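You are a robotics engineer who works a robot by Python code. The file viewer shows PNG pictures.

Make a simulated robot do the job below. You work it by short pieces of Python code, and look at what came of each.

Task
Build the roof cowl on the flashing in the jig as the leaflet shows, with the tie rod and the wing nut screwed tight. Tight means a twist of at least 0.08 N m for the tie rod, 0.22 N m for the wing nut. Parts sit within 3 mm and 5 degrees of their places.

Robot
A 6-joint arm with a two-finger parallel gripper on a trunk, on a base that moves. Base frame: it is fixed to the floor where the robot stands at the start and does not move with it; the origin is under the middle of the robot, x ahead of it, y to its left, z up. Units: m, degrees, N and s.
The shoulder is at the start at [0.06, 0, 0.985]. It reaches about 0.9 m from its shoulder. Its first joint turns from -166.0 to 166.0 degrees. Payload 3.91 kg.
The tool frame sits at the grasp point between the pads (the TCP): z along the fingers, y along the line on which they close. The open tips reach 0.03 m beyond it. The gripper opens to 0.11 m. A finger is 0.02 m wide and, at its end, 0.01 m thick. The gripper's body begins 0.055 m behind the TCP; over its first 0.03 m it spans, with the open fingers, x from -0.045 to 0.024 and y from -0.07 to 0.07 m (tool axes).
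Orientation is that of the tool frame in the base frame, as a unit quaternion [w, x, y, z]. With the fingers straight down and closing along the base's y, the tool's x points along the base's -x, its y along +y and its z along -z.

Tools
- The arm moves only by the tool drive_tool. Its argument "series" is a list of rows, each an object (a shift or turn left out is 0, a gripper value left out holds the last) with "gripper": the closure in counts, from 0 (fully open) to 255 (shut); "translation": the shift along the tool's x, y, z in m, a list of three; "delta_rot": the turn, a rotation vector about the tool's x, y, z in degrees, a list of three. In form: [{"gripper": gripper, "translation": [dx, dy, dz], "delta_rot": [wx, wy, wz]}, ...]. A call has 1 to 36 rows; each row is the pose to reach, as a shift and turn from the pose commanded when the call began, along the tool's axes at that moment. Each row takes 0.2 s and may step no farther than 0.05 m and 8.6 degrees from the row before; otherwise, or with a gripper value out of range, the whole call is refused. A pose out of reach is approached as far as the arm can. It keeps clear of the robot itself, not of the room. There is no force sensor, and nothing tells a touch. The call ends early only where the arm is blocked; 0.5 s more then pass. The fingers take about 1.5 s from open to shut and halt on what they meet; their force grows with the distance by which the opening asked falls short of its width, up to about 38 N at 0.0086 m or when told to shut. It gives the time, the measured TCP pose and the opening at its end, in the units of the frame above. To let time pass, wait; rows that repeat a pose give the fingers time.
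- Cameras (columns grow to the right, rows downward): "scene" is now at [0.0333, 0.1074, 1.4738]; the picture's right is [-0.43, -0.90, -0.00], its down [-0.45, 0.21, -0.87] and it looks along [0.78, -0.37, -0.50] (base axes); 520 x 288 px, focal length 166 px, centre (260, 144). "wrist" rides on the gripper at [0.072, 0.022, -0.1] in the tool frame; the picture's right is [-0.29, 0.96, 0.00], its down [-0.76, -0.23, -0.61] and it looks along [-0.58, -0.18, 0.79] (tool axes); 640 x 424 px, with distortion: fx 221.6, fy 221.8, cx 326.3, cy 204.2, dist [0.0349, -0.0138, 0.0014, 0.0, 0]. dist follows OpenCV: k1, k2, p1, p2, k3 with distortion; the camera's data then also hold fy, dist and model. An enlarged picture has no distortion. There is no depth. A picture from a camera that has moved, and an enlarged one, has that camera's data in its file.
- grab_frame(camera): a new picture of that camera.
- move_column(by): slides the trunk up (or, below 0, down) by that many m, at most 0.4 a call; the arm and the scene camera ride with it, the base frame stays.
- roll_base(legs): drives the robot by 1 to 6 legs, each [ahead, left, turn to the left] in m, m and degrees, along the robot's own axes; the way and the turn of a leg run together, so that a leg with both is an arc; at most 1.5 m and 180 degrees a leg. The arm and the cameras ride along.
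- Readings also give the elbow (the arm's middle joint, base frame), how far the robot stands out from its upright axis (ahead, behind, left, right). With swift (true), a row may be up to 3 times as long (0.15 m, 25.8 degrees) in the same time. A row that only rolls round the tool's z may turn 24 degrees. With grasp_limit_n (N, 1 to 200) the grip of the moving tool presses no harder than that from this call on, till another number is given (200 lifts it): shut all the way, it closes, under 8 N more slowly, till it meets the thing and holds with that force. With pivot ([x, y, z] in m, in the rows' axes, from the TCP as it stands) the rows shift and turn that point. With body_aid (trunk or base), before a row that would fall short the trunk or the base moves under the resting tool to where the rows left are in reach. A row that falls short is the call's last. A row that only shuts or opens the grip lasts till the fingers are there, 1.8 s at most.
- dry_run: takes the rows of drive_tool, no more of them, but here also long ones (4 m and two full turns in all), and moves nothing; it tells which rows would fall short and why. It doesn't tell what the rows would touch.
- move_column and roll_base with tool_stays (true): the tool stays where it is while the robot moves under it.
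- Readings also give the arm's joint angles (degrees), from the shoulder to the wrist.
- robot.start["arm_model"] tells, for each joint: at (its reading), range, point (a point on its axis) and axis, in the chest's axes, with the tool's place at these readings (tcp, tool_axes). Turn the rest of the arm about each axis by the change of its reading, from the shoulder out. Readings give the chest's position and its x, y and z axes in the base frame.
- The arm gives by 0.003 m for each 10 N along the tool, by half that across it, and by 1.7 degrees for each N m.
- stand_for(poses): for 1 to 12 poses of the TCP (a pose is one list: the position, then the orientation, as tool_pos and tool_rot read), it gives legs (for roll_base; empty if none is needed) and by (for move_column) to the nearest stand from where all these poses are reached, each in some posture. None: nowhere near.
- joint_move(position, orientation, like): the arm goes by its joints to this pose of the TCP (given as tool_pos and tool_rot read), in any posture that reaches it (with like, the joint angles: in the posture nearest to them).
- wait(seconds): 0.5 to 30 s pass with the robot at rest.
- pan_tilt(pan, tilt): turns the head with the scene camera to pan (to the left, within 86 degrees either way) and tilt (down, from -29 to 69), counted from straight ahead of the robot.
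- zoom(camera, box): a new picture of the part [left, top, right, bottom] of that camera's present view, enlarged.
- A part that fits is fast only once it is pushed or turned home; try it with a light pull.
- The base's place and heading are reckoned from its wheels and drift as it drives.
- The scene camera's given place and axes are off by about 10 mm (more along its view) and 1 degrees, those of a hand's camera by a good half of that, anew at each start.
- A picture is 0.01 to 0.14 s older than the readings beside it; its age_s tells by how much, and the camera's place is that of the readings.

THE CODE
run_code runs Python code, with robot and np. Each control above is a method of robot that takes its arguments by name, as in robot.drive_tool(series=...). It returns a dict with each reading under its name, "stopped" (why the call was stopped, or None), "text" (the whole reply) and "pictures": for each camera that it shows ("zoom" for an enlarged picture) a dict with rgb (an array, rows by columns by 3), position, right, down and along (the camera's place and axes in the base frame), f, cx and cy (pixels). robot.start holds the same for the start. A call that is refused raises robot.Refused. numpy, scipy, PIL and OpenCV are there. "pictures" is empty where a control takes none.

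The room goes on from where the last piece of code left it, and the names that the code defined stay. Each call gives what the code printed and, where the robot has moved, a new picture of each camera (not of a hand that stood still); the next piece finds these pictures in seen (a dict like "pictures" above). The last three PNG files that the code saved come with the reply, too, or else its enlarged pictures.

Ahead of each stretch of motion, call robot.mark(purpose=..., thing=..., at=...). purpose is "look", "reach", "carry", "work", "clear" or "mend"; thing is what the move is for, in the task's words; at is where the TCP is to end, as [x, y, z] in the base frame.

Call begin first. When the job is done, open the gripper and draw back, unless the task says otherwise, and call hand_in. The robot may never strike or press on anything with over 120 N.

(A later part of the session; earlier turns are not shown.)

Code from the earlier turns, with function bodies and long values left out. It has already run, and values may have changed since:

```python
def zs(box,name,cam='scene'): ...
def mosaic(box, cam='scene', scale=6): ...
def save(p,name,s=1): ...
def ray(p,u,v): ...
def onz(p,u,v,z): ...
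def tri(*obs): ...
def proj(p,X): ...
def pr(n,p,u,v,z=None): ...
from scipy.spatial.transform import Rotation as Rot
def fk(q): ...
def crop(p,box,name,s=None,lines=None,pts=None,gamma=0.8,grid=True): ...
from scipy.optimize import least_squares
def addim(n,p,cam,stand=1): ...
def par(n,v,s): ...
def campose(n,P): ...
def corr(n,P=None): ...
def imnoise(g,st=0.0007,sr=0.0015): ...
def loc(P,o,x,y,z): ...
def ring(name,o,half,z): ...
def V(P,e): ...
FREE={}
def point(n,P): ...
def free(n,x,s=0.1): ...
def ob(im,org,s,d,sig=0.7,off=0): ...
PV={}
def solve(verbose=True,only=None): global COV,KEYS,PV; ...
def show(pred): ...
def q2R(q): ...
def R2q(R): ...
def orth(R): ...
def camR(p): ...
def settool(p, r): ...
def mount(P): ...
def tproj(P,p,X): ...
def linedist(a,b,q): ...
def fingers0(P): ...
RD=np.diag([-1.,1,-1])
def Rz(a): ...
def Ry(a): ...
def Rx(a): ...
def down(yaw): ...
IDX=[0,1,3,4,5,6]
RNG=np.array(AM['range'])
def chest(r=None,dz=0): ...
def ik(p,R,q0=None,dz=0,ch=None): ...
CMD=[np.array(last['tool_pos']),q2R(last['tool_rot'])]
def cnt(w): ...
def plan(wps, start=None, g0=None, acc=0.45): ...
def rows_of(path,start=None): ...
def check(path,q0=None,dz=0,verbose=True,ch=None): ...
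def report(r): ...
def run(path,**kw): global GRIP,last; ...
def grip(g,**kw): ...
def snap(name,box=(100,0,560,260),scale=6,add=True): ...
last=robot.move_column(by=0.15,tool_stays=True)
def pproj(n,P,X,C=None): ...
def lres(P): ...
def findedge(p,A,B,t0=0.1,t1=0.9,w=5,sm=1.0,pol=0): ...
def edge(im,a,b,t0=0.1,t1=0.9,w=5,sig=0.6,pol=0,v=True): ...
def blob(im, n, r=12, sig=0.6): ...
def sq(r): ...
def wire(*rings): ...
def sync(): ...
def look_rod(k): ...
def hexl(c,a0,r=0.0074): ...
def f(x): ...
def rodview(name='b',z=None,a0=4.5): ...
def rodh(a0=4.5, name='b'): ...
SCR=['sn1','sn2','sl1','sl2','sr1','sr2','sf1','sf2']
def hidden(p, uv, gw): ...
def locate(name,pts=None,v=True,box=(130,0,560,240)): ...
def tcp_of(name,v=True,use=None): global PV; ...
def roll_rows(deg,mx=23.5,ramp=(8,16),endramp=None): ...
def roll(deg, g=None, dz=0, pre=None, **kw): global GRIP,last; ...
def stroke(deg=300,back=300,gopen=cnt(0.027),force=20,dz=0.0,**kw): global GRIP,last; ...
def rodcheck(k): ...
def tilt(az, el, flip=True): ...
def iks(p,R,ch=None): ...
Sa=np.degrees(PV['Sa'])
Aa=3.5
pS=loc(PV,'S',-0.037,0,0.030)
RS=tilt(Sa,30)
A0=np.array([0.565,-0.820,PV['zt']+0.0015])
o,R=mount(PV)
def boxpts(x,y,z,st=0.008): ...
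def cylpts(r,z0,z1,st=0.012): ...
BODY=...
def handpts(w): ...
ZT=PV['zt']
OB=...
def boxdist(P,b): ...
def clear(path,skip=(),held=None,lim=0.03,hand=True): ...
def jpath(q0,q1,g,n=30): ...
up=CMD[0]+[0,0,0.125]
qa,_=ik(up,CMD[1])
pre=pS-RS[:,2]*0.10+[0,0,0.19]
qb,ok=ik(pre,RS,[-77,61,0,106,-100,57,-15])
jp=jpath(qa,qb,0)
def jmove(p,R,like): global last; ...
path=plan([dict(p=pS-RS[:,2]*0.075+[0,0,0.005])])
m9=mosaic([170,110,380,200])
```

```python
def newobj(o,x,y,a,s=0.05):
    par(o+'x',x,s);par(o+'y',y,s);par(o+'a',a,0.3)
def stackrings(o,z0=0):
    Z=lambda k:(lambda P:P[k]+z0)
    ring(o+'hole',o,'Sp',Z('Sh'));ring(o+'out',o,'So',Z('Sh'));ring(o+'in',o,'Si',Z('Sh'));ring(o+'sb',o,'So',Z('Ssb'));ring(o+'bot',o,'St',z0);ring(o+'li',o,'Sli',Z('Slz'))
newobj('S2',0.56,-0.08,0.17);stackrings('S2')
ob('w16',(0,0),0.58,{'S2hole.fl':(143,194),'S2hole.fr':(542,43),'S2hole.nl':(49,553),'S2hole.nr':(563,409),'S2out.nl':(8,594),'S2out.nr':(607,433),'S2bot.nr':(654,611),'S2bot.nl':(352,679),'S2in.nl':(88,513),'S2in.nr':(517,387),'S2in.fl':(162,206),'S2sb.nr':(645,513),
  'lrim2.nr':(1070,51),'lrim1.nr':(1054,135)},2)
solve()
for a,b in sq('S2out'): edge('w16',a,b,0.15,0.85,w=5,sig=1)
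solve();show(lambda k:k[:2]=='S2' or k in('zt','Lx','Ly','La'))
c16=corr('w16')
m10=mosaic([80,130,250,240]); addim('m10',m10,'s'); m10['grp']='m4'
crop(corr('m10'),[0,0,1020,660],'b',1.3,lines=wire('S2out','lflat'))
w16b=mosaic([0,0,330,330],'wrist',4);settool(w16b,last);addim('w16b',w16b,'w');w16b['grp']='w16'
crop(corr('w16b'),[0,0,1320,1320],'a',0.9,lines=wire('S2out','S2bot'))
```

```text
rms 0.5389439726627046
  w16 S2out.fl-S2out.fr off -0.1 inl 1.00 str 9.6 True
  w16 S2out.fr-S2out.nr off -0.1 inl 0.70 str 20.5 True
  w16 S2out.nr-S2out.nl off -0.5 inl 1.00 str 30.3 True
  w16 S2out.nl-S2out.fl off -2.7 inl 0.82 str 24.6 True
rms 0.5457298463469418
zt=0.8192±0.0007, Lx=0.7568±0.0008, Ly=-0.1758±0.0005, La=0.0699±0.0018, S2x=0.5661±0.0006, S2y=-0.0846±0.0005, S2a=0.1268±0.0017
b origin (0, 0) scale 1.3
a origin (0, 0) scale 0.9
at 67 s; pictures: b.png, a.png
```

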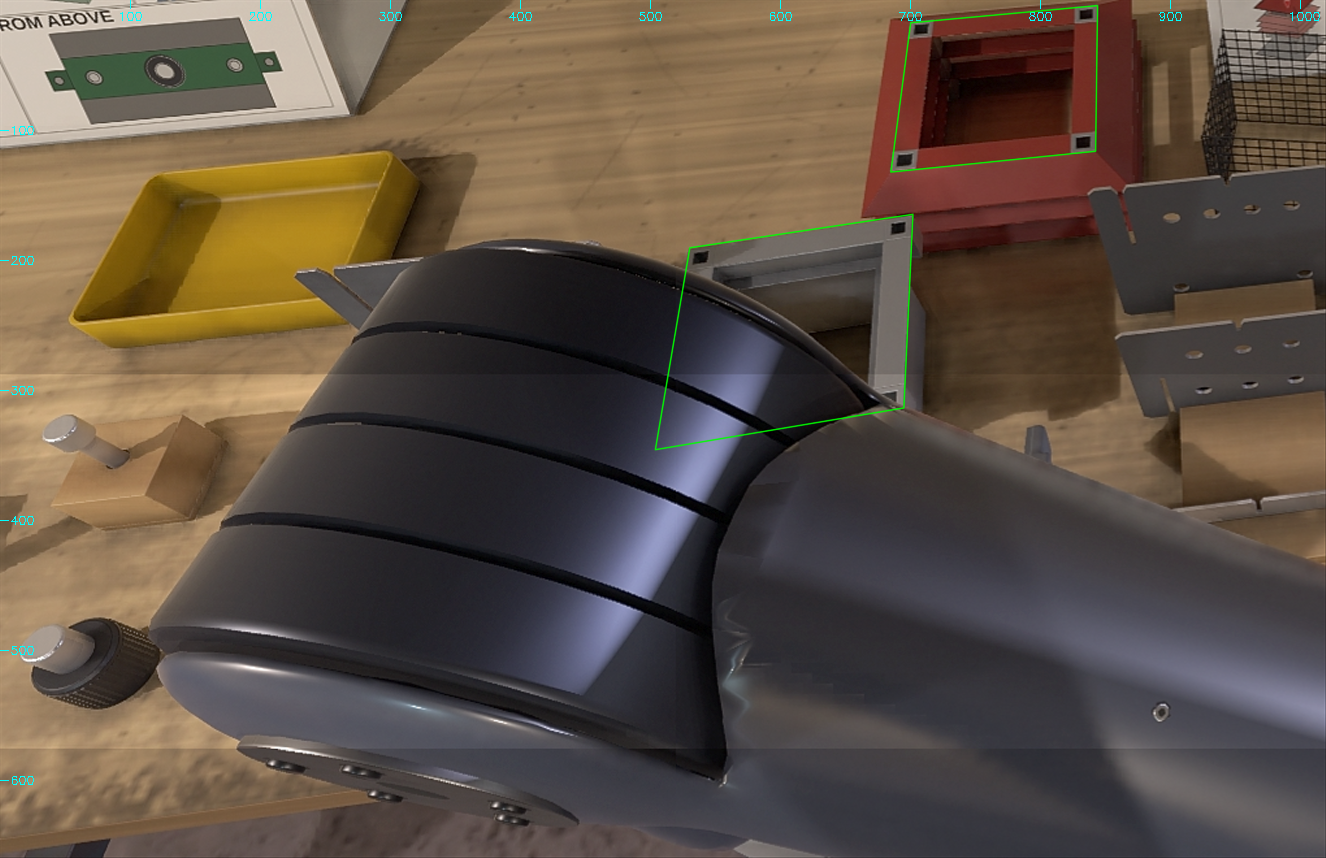

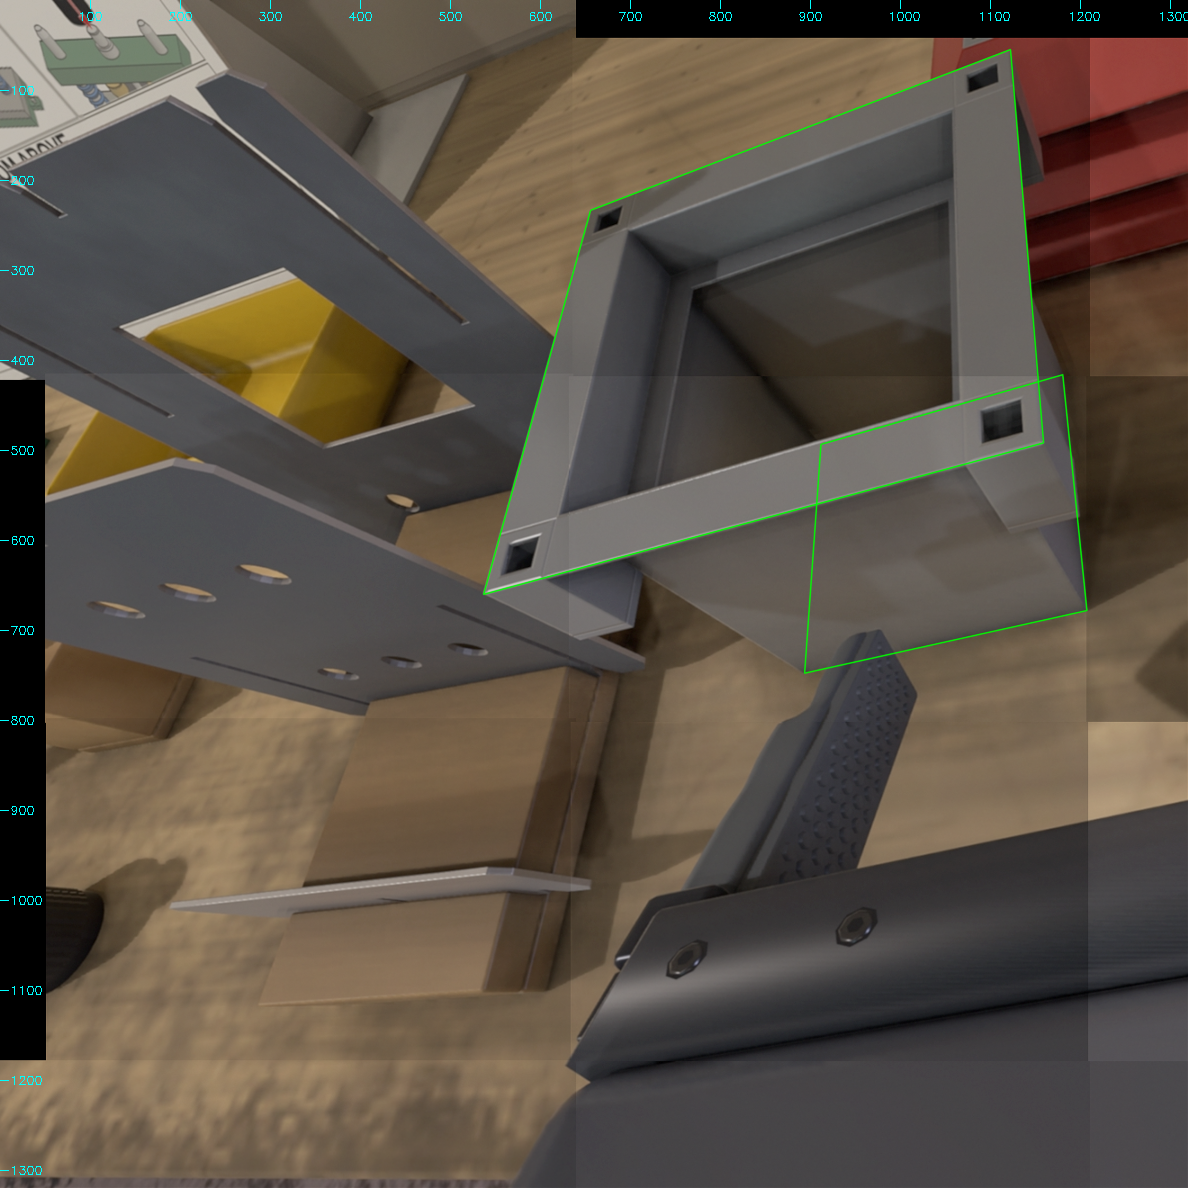

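```python
cb=corr('w16b');c0=corr('m0');ZT=PV['zt']
print(tri((cb,215/.9,460/.9),(c0,300,614)),tri((cb,228/.9,72/.9),(c0,270,506)),tri((cb,488/.9,868/.9),(c0,345,779)),onz(cb,645/.9,668/.9,ZT),onz(cb,590/.9,888/.9,ZT),onz(cb,548/.9,990/.9,ZT))
OB.pop('Lrack')
OB['Lmid']=(0.502,0.085,4,0.003,0.071,ZT,0.942);OB['Ltall']=(0.585,0.09,4,0.003,0.083,ZT,0.966);OB['Lsmall']=(0.433,0.09,4,0.003,0.08,ZT,0.857);OB['Lblk']=(0.51,0.085,4,0.11,0.05,ZT,0.845)
OB['stack']=(PV['S2x'],PV['S2y'],np.degrees(PV['S2a']),0.066,0.066,ZT+0.065,ZT+0.09);OB['tube']=OB['stack'][:3]+(0.05,0.05,ZT,ZT+0.09)
Sa=np.degrees(PV['S2a']);pS=loc(PV,'S2',-0.037,0,0.030);RS=tilt(Sa,30)
path=plan([dict(p=pS-RS[:,2]*0.085+[0,0,0.002],R=RS,b=0.02),dict(p=pS-RS[:,2]*0.05)]);clear(path);check(path)
p2=plan([dict(p=pS,v=0.08)],start=path[-1][:2]);clear(p2);check(p2);
```

```text
(array([0.5115, 0.0135, 0.9389]), [0.0009101711377403679, 0.000910171137740237]) (array([0.5901, 0.0088, 0.9668]), [0.000565590212644334, 0.0005655902126443214]) (array([0.439 , 0.0132, 0.8591]), [0.0015233264302018424, 0.0015233264302017646]) [0.5182 0.027  0.8192] [0.4401 0.0243 0.8192] [0.4093 0.0297 0.8192]
clearance {'stack': (0.0054, 3), 'tube': (0.0052, 4)}
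rows 5 bad [] end q [-73.  69.   0.  86. -93.  55. -29.] max step [2. 2. 0. 8. 6. 1. 7.]
clearance {'table': (0.0072, 4), 'stack': (0.0056, 4), 'tube': (0.0051, 0)}
rows 5 bad [] end q [-68.  73.   0.  81. -98.  53. -30.] max step [1. 1. 0. 1. 1. 1. 0.]
at 67 s; pictures: none, as the robot has not moved
```

```python
robot.mark(purpose='reach',thing='stack',at=[float(x) for x in pS])
path=plan([dict(p=pS-RS[:,2]*0.085+[0,0,0.002],R=RS,b=0.02),dict(p=pS-RS[:,2]*0.045,v=0.12),dict(p=pS,v=0.08)]);clear(path);check(path)
run(path)
snap('w17',(60,0,600,300)); crop(corr('w17'),[0,0,3240,1800],'a',0.45,lines=wire('S2out','S2in','S2bot'))
```

```text
clearance {'table': (0.0072, 7), 'stack': (0.0052, 3), 'tube': (0.0051, 4)}
rows 8 bad [] end q [-68.  73.   0.  81. -98.  53. -30.] max step [2. 2. 0. 7. 6. 1. 7.]
t 69.6 stopped None pos [ 0.5296 -0.0894  0.8485] err mm [ 0.2 -0.1 -0.7] rot err [-0.13 -0.03  0.07] grip 0.1098 q [-68.2, 73.3, 0.0, 80.8, -97.7, 52.7, -29.9] chest z 1.1344
a origin (0, 0) scale 0.45
at 70 s; pictures: scene, wrist, a.png
```

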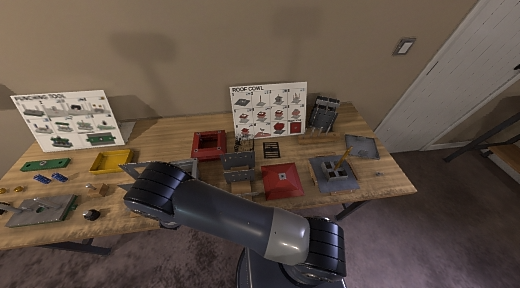

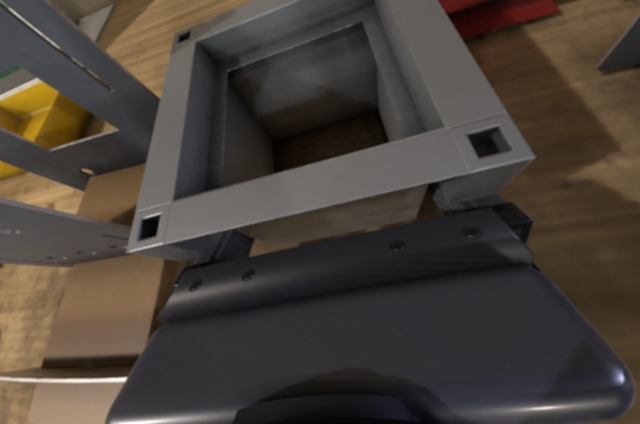

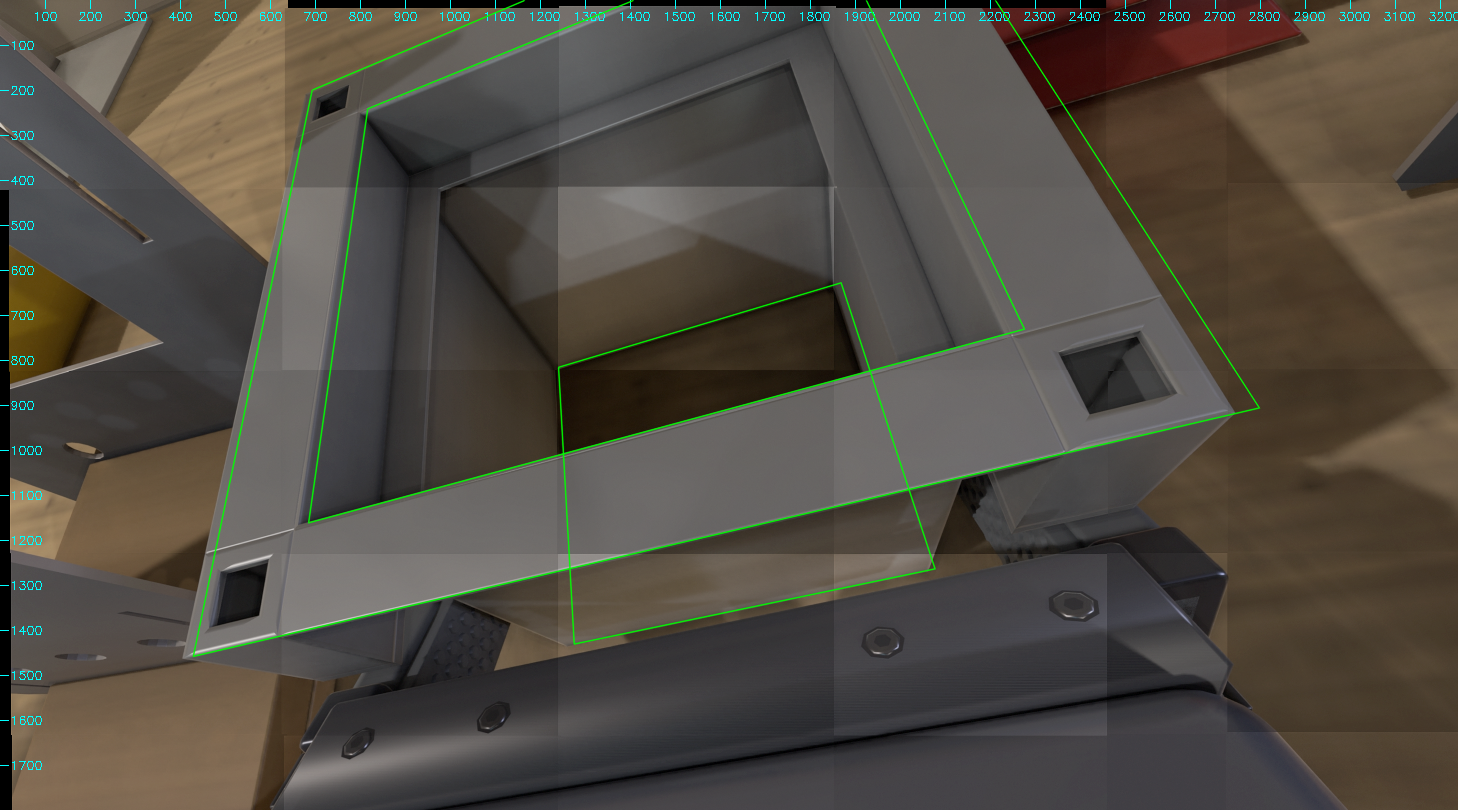

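```python
ob('w17',(0,0),0.45,{'S2hole.fl':(332,103),'S2hole.nl':(242,591),'S2hole.nr':(1116,372),'S2out.nl':(184,658),'S2out.nr':(1235,411),'S2in.nl':(297,527),'S2in.nr':(1010,336),'S2in.fl':(361,113),'S2li.fl':(440,190),'S2li.fr':(790,62),'S2bot.nl':(568,646)},3)
newobj('A',0.565,-0.82,0.06,0.01)
ring('Aplate','A','Fp',0.0015);ring('Actop','A','Fc2','Fh2');ring('Across','A','Fk','Fkh');ring('Acch','A','Fc','Fh1')
for n in SCR: blob('m9',n,6,0.5)
solve(False)
for a,b in sq('Aplate'):
    edge('m9',a,b,0.02,0.17,w=3,v=False)
    edge('m9',b,a,0.02,0.17,w=3,v=False)
for a,b,t0,t1 in[('fl','fr',0.02,0.17),('nr','fr',0.02,0.17),('fl','nl',0.02,0.17),('nr','nl',0.02,0.17)]: edge('w15','Aplate.'+a,'Aplate.'+b,t0,t1,w=9,sig=0.8)
solve();show(lambda k:k[:2]=='S2' or k in('zt','Ax','Ay','Aa','Fx','Fy','Fa') or k[:2] in('wt','wr'))
grip(255)
assert 0.095<last['grip_width']<0.104
robot.mark(purpose='carry',thing='stack',at=[0.563,-0.783,0.85])
run([dict(p=CMD[0]+[0,-0.004,0.04],v=0.12)])
snap('w18',(60,0,600,300),add=False); 
def handfit(p,pts,lines=(),x0=None,v=True):
    # pose of a held part in the tool frame; pts: (xyz in part, u, v)
    R0,t0=x0
    def T(x): return Rot.from_rotvec(x[3:]).as_matrix()@R0,t0+x[:3]
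    def f(x):
        R,t=T(x)
        return np.concatenate([(tproj(PV,p,R@X+t)-uv)/s for X,uv,s in pts]+[[linedist(tproj(PV,p,R@A+t),tproj(PV,p,R@B+t),uv)/s for A,B,uv,s in lines]]+[x[:3]/0.01,x[3:]/0.1])
    s=least_squares(f,np.zeros(6),x_scale=[1e-3]*3+[1e-2]*3,loss='soft_l1',f_scale=2)
    if v: print('in hand: shift mm',(s.x[:3]*1000).round(1),'rot',np.degrees(s.x[3:]).round(2),'max res',np.abs(s.fun[:-6]).max().round(1),'sd',(np.sqrt(np.diag(np.linalg.inv(s.jac.T@s.jac)))*([1000]*3+[57.3]*3)).round(2))
    return T(s.x)
def handedges(p,x0,edges,w=10,v=True):
    R,t=x0;out=[]
    for A,B,t0,t1 in edges:
        A=np.array(A,float);B=np.array(B,float)
        a,b=tproj(PV,p,R@(A+(B-A)*t0)+t),tproj(PV,p,R@(A+(B-A)*t1)+t)
        pts,inl,st,off=findedge(p,a,b,0,1,w)
        if v: print('  edge',A,B,'off %.1f inl %.2f str %.1f'%(off,inl,st))
        if inl>0.55 and st>1.5: out+=[(A,B,q,1.0) for q in pts]
    return out
def toolcam(p):
    o,R=mount(PV);d=dict(p);d.update(position=o,right=R[:,0],down=R[:,1],along=R[:,2]);return d
def sqr(h,z): 
    c=[np.array([sx*h,sy*h,z]) for sx,sy in((1,1),(1,-1),(-1,-1),(-1,1))];return [(c[i],c[(i+1)%4]) for i in range(4)]
def inhand(x0,L): return [(x0[0]@a+x0[1],x0[0]@b+x0[1]) for a,b in L]
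H0=(tilt(0,30).T,tilt(0,30).T@np.array([0.037,0,-0.030]))
crop(toolcam(w18),[0,0,3240,1800],'a',0.45,lines=inhand(H0,sqr(.066,.09)+sqr(.0494,.09)+sqr(.05,0)+sqr(.0407,.075)))
```

```text
blob m9 sn1 [-0.  0.] 46
  blob m9 sn2 [-0.   0.4] 40
  blob m9 sl1 [-0.  0.] 28
  blob m9 sl2 [-0.1  0.1] 33
  blob m9 sr1 [ 0. -0.] 30
  blob m9 sr2 [-0.   0.1] 35
  blob m9 sf1 [-0.3 -0. ] 30
  blob m9 sf2 [-0.1 -0.1] 30
  w15 Aplate.fl-Aplate.fr off -0.9 inl 1.00 str 16.3 True
  w15 Aplate.nr-Aplate.fr off -2.8 inl 0.88 str 6.5 True
  w15 Aplate.fl-Aplate.nl off 1.3 inl 1.00 str 7.7 True
  w15 Aplate.nr-Aplate.nl off 0.8 inl 1.00 str 11.0 True
rms 0.5455177613540806
wt0=-0.0046±0.0002, wr0=0.0058±0.0008, wt1=0.0022±0.0003, wr1=0.0020±0.0007, wt2=-0.0105±0.0007, wr2=-0.0057±0.0009, zt=0.8189±0.0006, Fx=0.5657±0.0002, Fy=-0.8200±0.0003, Fa=0.0685±0.0010, S2x=0.5661±0.0006, S2y=-0.0834±0.0004, S2a=0.1278±0.0014, Ax=0.5656±0.0003, Ay=-0.8195±0.0003, Aa=0.0574±0.0013
t 70.8 stopped None pos [ 0.5296 -0.0892  0.8489] err mm [ 0.2  0.1 -0.3] rot err [-0.09 -0.02  0.23] grip 0.102 q [-68.2, 73.3, 0.0, 80.8, -97.7, 52.7, -30.0] chest z 1.1345
t 72.1 stopped None pos [ 0.5309 -0.0938  0.8897] err mm [ 1.5 -0.5  0.5] rot err [-0.2   0.23  0.17] grip 0.102 q [-68.0, 67.1, 0.0, 84.7, -95.9, 52.1, -33.1] chest z 1.1338
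a origin (0, 0) scale 0.45
at 72 s; pictures: scene, wrist, a.png
```

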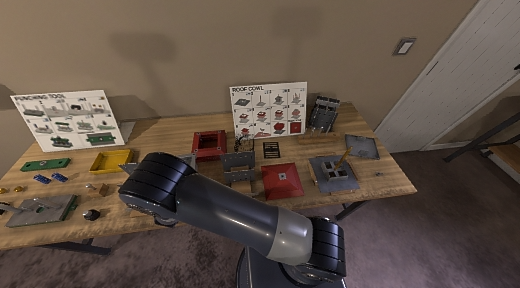

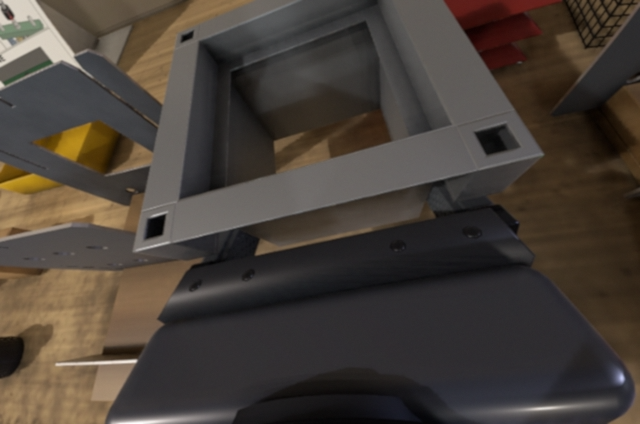

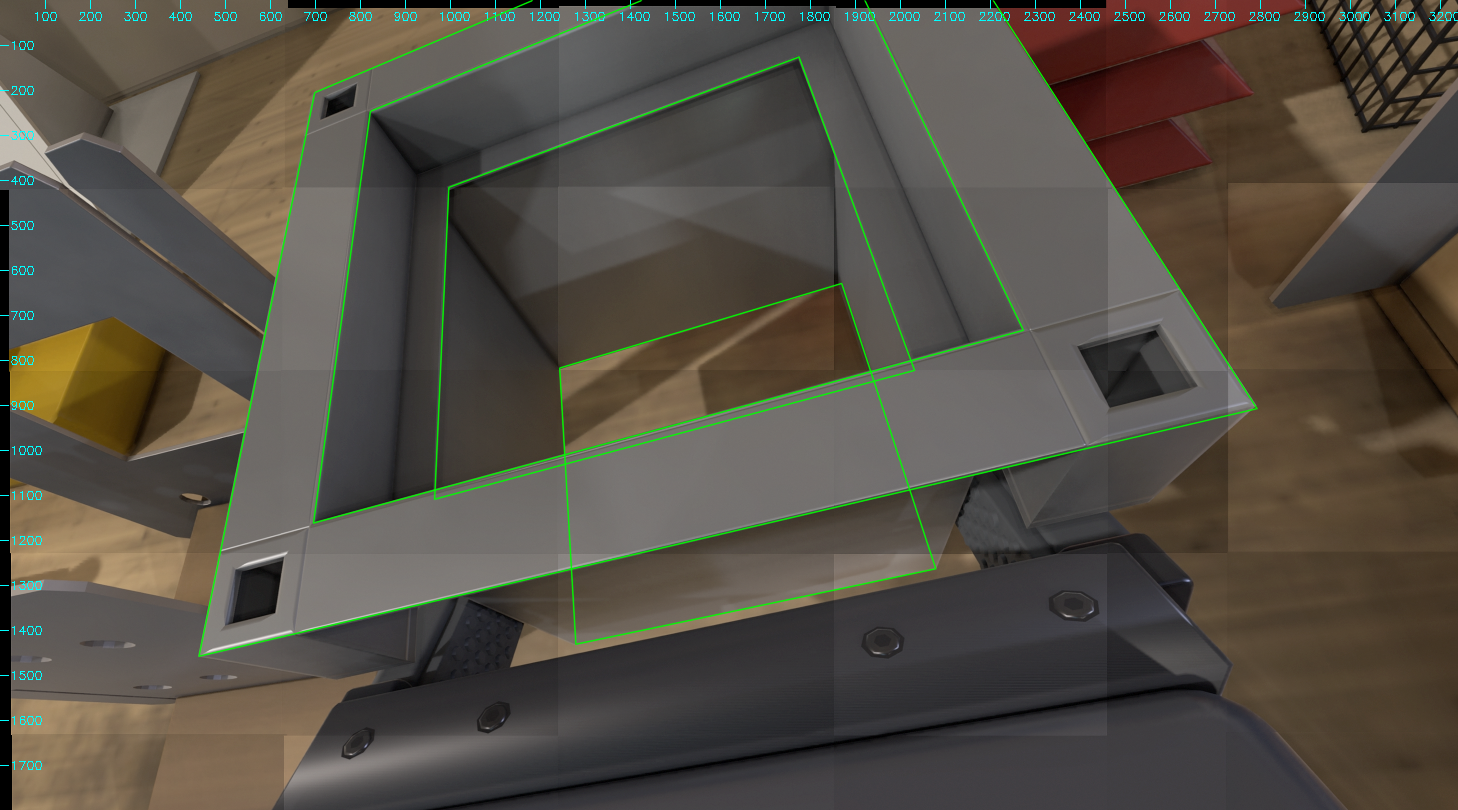

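```python
OB.pop('stack');OB.pop('tube')
ZT=PV['zt'];Aa=np.degrees(PV['Aa']);A0=np.array([PV['Ax'],PV['Ay'],ZT+0.0015])
def pose_for(H,p,R): # tool pose that puts the held part at p,R
    Rt=R@H[0].T;return np.array(p)-Rt@H[1],Rt
def wp(H,p,R,**k):
    a,b=pose_for(H,p,R);return dict(p=a,R=b,**k)
SP=np.vstack([boxpts((-.05,.05),(-.05,.05),(0,.09)),boxpts((-.066,.066),(-.066,.066),(.065,.09))]);SP=SP[np.abs(SP[:,:2]).max(1)>0.045]
SPt=SP@H0[0].T+H0[1]
wps=[wp(H0,[0.567,-0.10,1.04],Rz(3),b=0.06),wp(H0,[0.60,-0.45,1.085],Rz(-38),b=0.15,v=0.24),wp(H0,A0+[0,0,0.262],Rz(Aa-90),b=0.04,v=0.24),wp(H0,A0+[0,0,0.055],Rz(Aa-90),v=0.15)]
path=plan(wps);clear(path,held=(0.102,SPt),lim=0.05);Q,_=check(path);print(Q[::3].round(0))
print(robot.dry_run(series=rows_of(path))['text'] if len(path)<=36 else 'long')
```

```text
clearance {'table': (0.0496, 0), 'louv': (0.0428, 0), 'rod': (0.0424, 26), 'collar': (0.0171, 26), 'jig': (0.0451, 26), 'Lmid': (0.0406, 0), 'Ltall': (0.0266, 0)}
rows 27 bad [] end q [ 14.  60.   0. 108. -96.  58. -14.] max step [8. 6. 0. 5. 5. 3. 6.]
[[-68.  66.   0.  85. -95.  52. -33.]
 [-68.  51.   0.  89. -84.  54. -48.]
 [-64.  37.   0.  98. -75.  61. -52.]
 [-54.  27.   0. 110. -72.  65. -48.]
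 [-37.  20.   0. 118. -71.  66. -47.]
 [-15.  18.   0. 120. -74.  63. -47.]
 [ 10.  24.   0. 113. -76.  61. -50.]
 [ 14.  38.   0. 113. -85.  58. -34.]
 [ 14.  54.   0. 110. -93.  58. -18.]]
every row is in reach
at 72 s; pictures: scene, wrist
```

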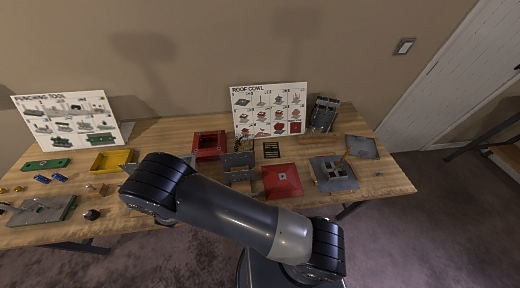

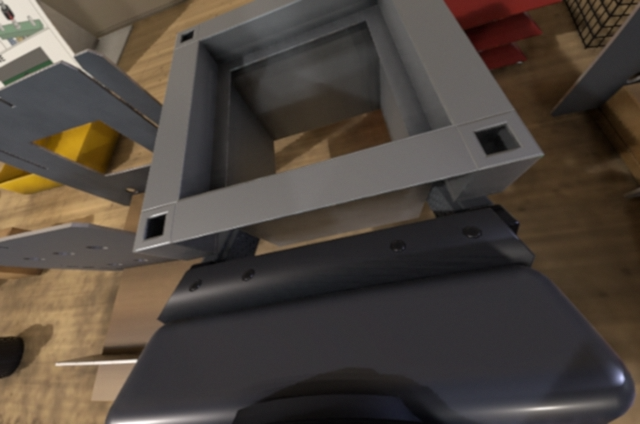

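```python
run(path)
snap('w19',(60,0,600,300)); imnoise('w19',0.001,0.001)
m11=mosaic([290,130,376,200]); addim('m11',m11,'s'); m11['grp']='m4'
Hw=lambda H,t=None,R=None:((CMD[1] if R is None else R)@H[0],(CMD[1] if R is None else R)@H[1]+(CMD[0] if t is None else t))
crop(corr('w19'),[0,0,3240,1800],'a',0.45,lines=inhand(Hw(H0,w19['tp'],w19['tR']),sqr(.066,.09)+sqr(.05,0))+wire('Aplate','Actop'),pts=[point(n,PV) for n in SCR])
crop(corr('m11'),[0,0,516,420],'b',2.4,lines=inhand(Hw(H0),sqr(.066,.09)+sqr(.05,0))+wire('Aplate','Actop'))
```

```text
t 78.6 stopped None pos [ 0.5633 -0.7822  0.9071] err mm [-0.1  0.4  1.7] rot err [ 0.09 -0.04  0.2 ] grip 0.102 q [13.5, 59.4, 0.0, 108.5, -95.3, 58.0, -13.7] chest z 1.1326
a origin (0, 0) scale 0.45
b origin (0, 0) scale 2.4
at 79 s; pictures: scene, wrist, a.png, b.png
```

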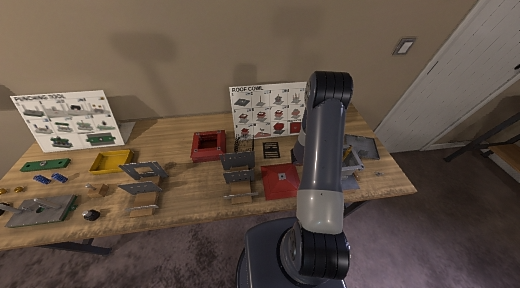

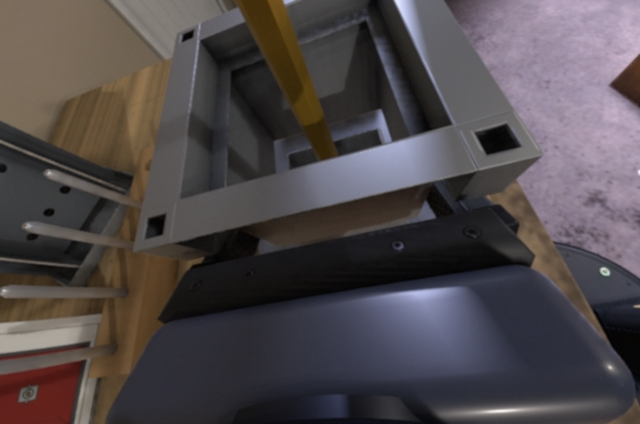

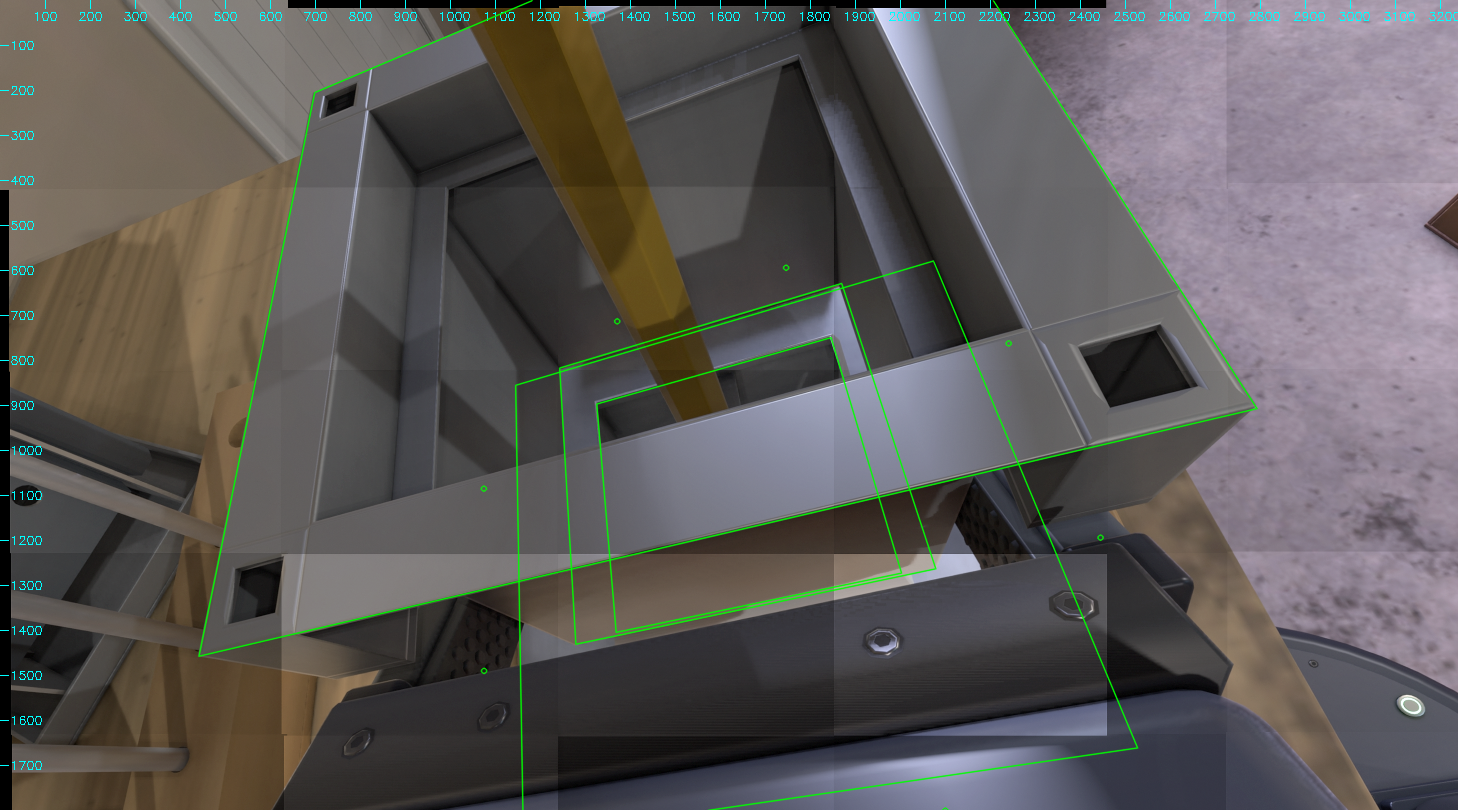

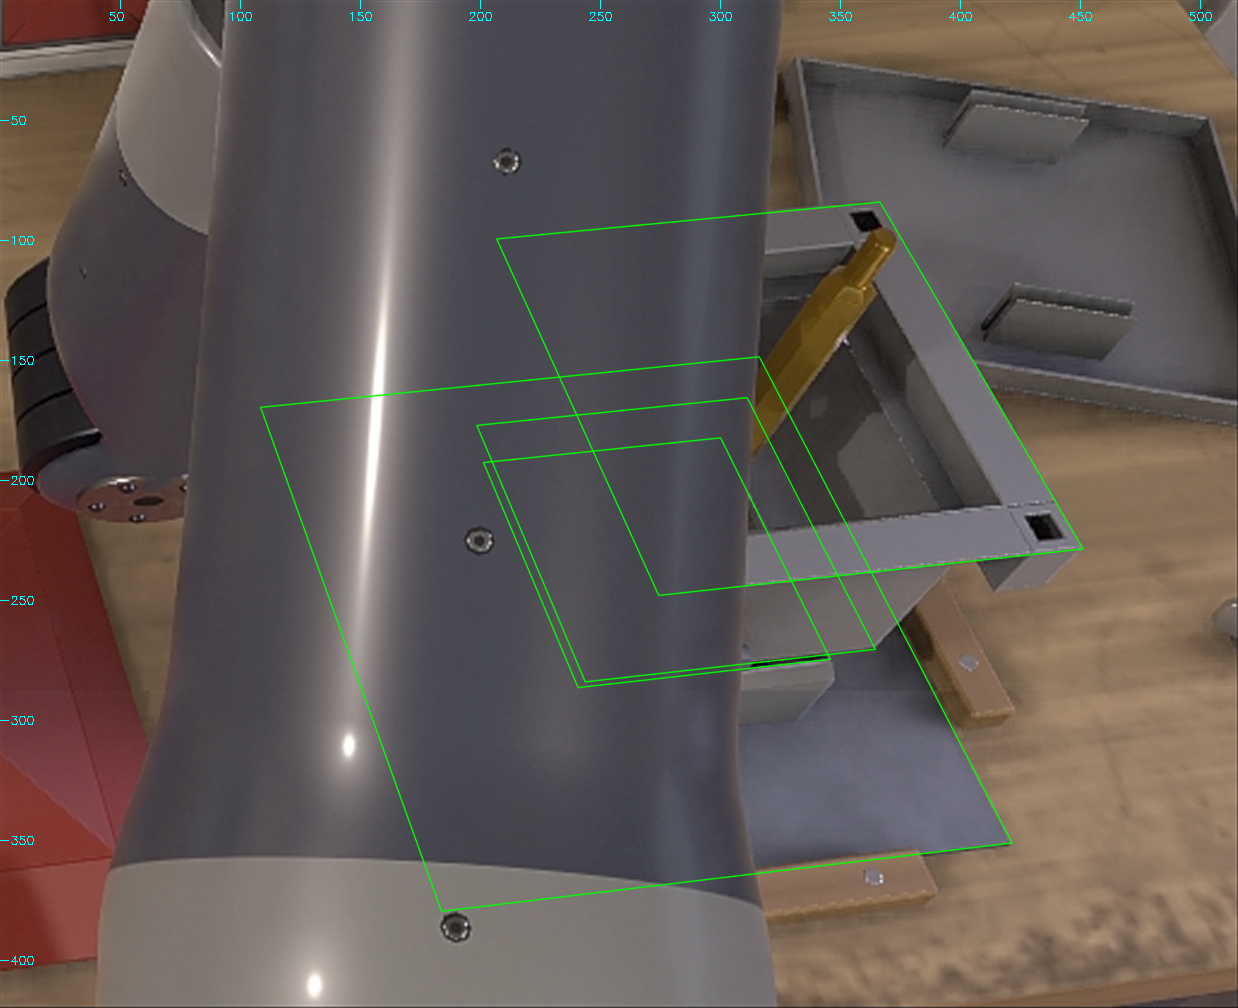

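```python
run([wp(H0,A0+[0,0,0.03],Rz(Aa-90),v=0.06,b=0.005),wp(H0,A0+[0,0,0.004],Rz(Aa-90),v=0.07,b=0.002),wp(H0,A0+[0,0,-0.0012],Rz(Aa-90),v=0.025)])
snap('w20',(60,0,600,300),add=False)
crop(toolcam(w20),[0,0,3240,1800],'b',0.3,lines=inhand(H0,sqr(.066,.09)+sqr(.0494,.09)+sqr(.05,0)+sqr(.0407,.075)))
assert abs(last['tool_pos'][2]-CMD[0][2])<0.005
robot.mark(purpose='clear',thing='stack',at=[float(x) for x in CMD[0]-CMD[1][:,2]*0.085])
path=[(CMD[0].copy(),CMD[1].copy(),0)]+plan([dict(p=CMD[0]-CMD[1][:,2]*0.085,v=0.15)],g0=0)
run(path)
snap('w21',(60,0,600,300)); imnoise('w21',0.0008,0.001)
newobj('T',PV['Ax'],PV['Ay'],PV['Aa'],0.005);stackrings('T',0.0015);solve(False,only=lambda k:k[0]=='T')
crop(corr('w21'),[0,0,3240,1800],'a',0.45,lines=wire('Aplate','Tout','Tbot'),pts=[point(n,PV) for n in SCR])
```

```text
t 80.0 stopped None pos [ 0.5642 -0.7831  0.8503] err mm [ 0.8 -0.5  1.1] rot err [-0.09 -0.01  0.27] grip 0.102 q [13.5, 69.3, 0.0, 104.0, -98.5, 58.9, -7.6] chest z 1.1327
b origin (0, 0) scale 0.3
t 82.0 stopped None pos [ 0.5601 -0.7084  0.891 ] err mm [ 0.9  0.7 -0.7] rot err [-0.13  0.03  0.34] grip 0.1103 q [0.9, 62.2, 0.0, 108.7, -84.6, 60.5, -10.6] chest z 1.1326
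a origin (0, 0) scale 0.45
at 82 s; pictures: scene, wrist, b.png, a.png
```

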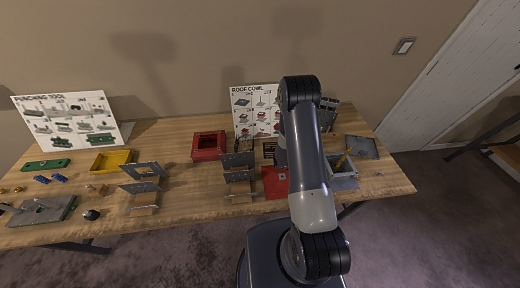

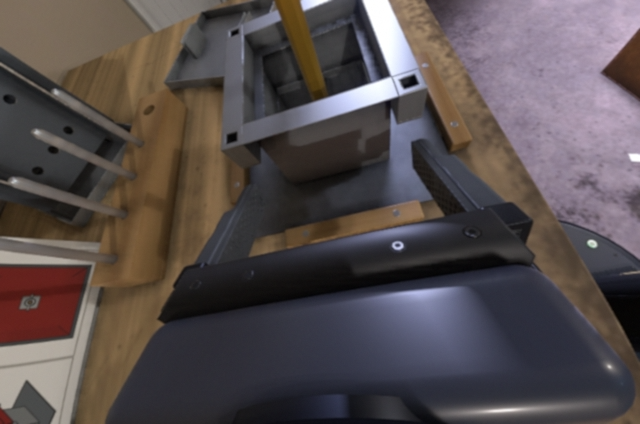

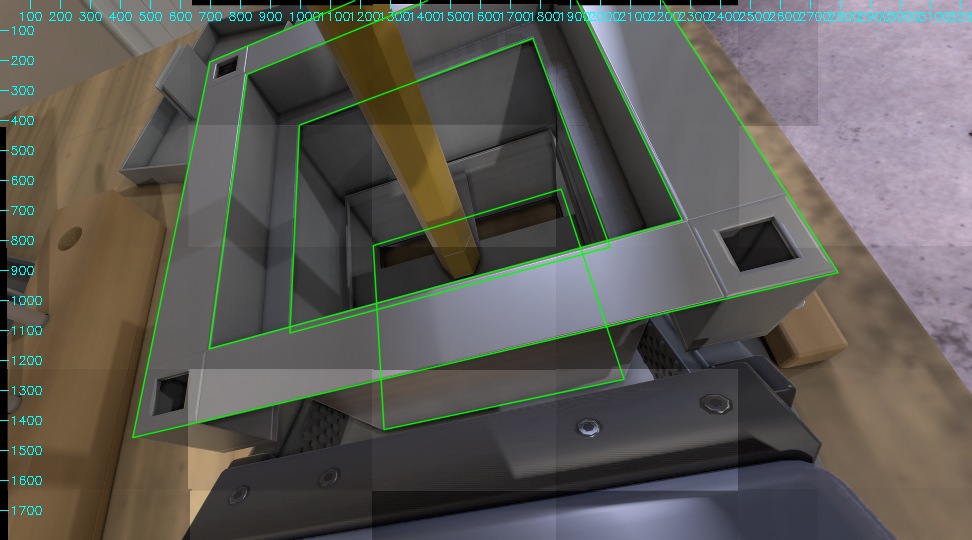

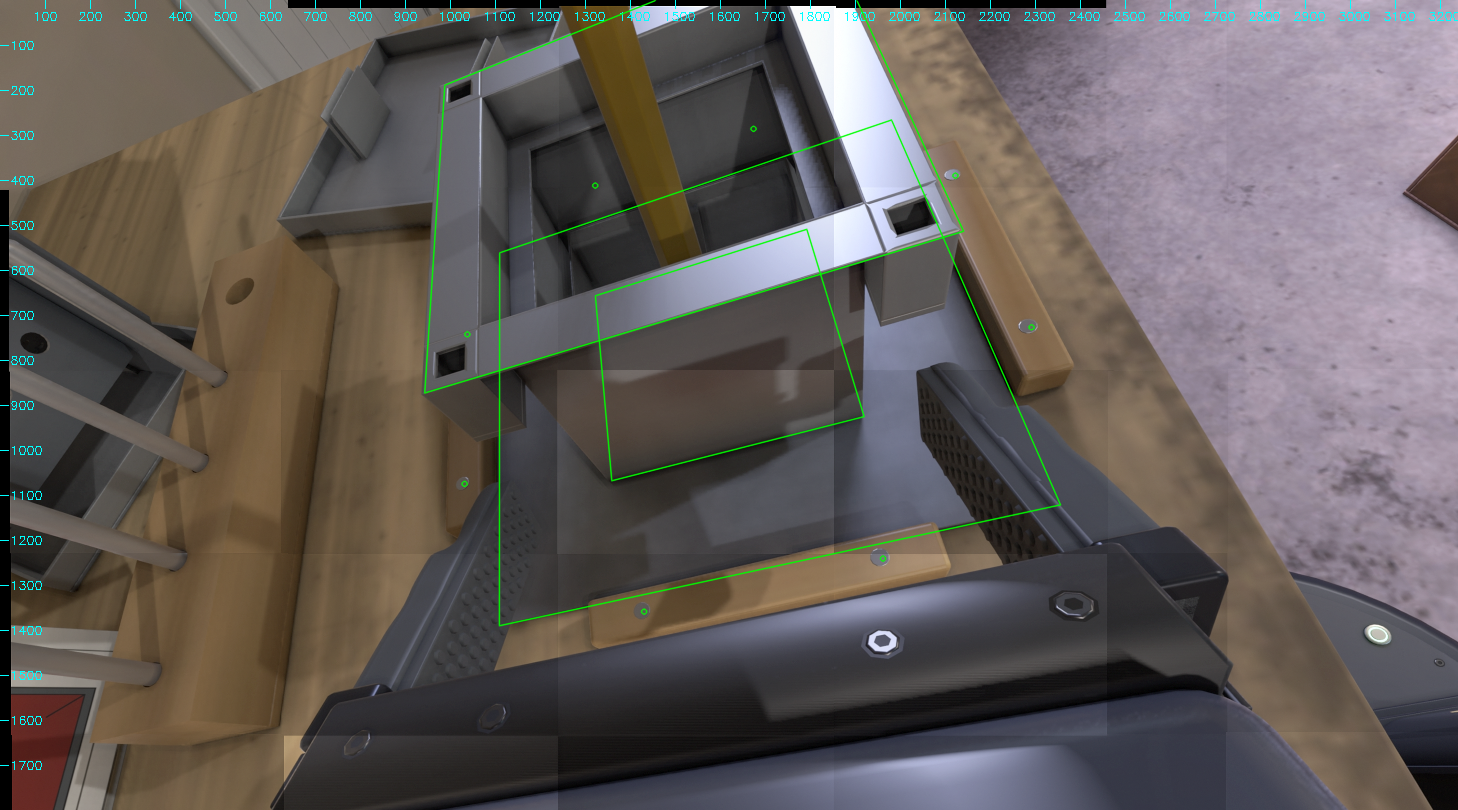

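```python
ob('w21',(0,0),0.45,{'Thole.fr':(460,92),'Thole.fl':(451,360),'Thole.nl':(911,216)},2.5)
for n in('sn1','sn2','sl2'): blob('w21',n,30,1.0)
ob('w21',(0,0),0.45,{'sl1':(642,610),'sf1':(462,482)},2.5)
solve(False)
edge('w21','Tout.nl','Tout.fl',0.15,0.85,w=6,sig=1);edge('w21','Tout.fl','Tout.fr',0.15,0.85,w=6,sig=1);edge('w21','Tbot.nl','Tbot.fl',0.1,0.9,w=6,sig=1)
solve();show(lambda k:k[0] in 'TA' or k=='zt')
w21b=mosaic([0,70,200,280],'wrist',6);settool(w21b,last);addim('w21b',w21b,'w');w21b['grp']='w21'
crop(corr('w21b'),[0,0,1200,1260],'a',0.95,pts=[point(n,PV) for n in FREE])
m12=mosaic([300,120,386,200]); addim('m12',m12,'s'); m12['grp']='m4'
crop(corr('m12'),[0,0,516,480],'b',2.2,lines=wire('Aplate','Tout'),pts=[point('Thole.'+c,PV) for c in('fl','fr','nl','nr')])
```

```text
blob w21 sn1 [-8.1 -2.7] 1064
  blob w21 sn2 [-7.6 -2.5] 712
  blob w21 sl2 [-6.8 -3.3] 1331
  w21 Tout.nl-Tout.fl off 2.1 inl 0.80 str 26.2 True
  w21 Tout.fl-Tout.fr off -1.2 inl 0.70 str 7.5 True
  w21 Tbot.nl-Tbot.fl off -0.7 inl 0.97 str 7.0 True
rms 0.5420477903974706
zt=0.8191±0.0005, Ax=0.5656±0.0003, Ay=-0.8197±0.0003, Aa=0.0575±0.0012, Tx=0.5657±0.0003, Ty=-0.8190±0.0004, Ta=0.0648±0.0022
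a origin (0, 0) scale 0.95
b origin (0, 0) scale 2.2
at 82 s; pictures: a.png, b.png
```

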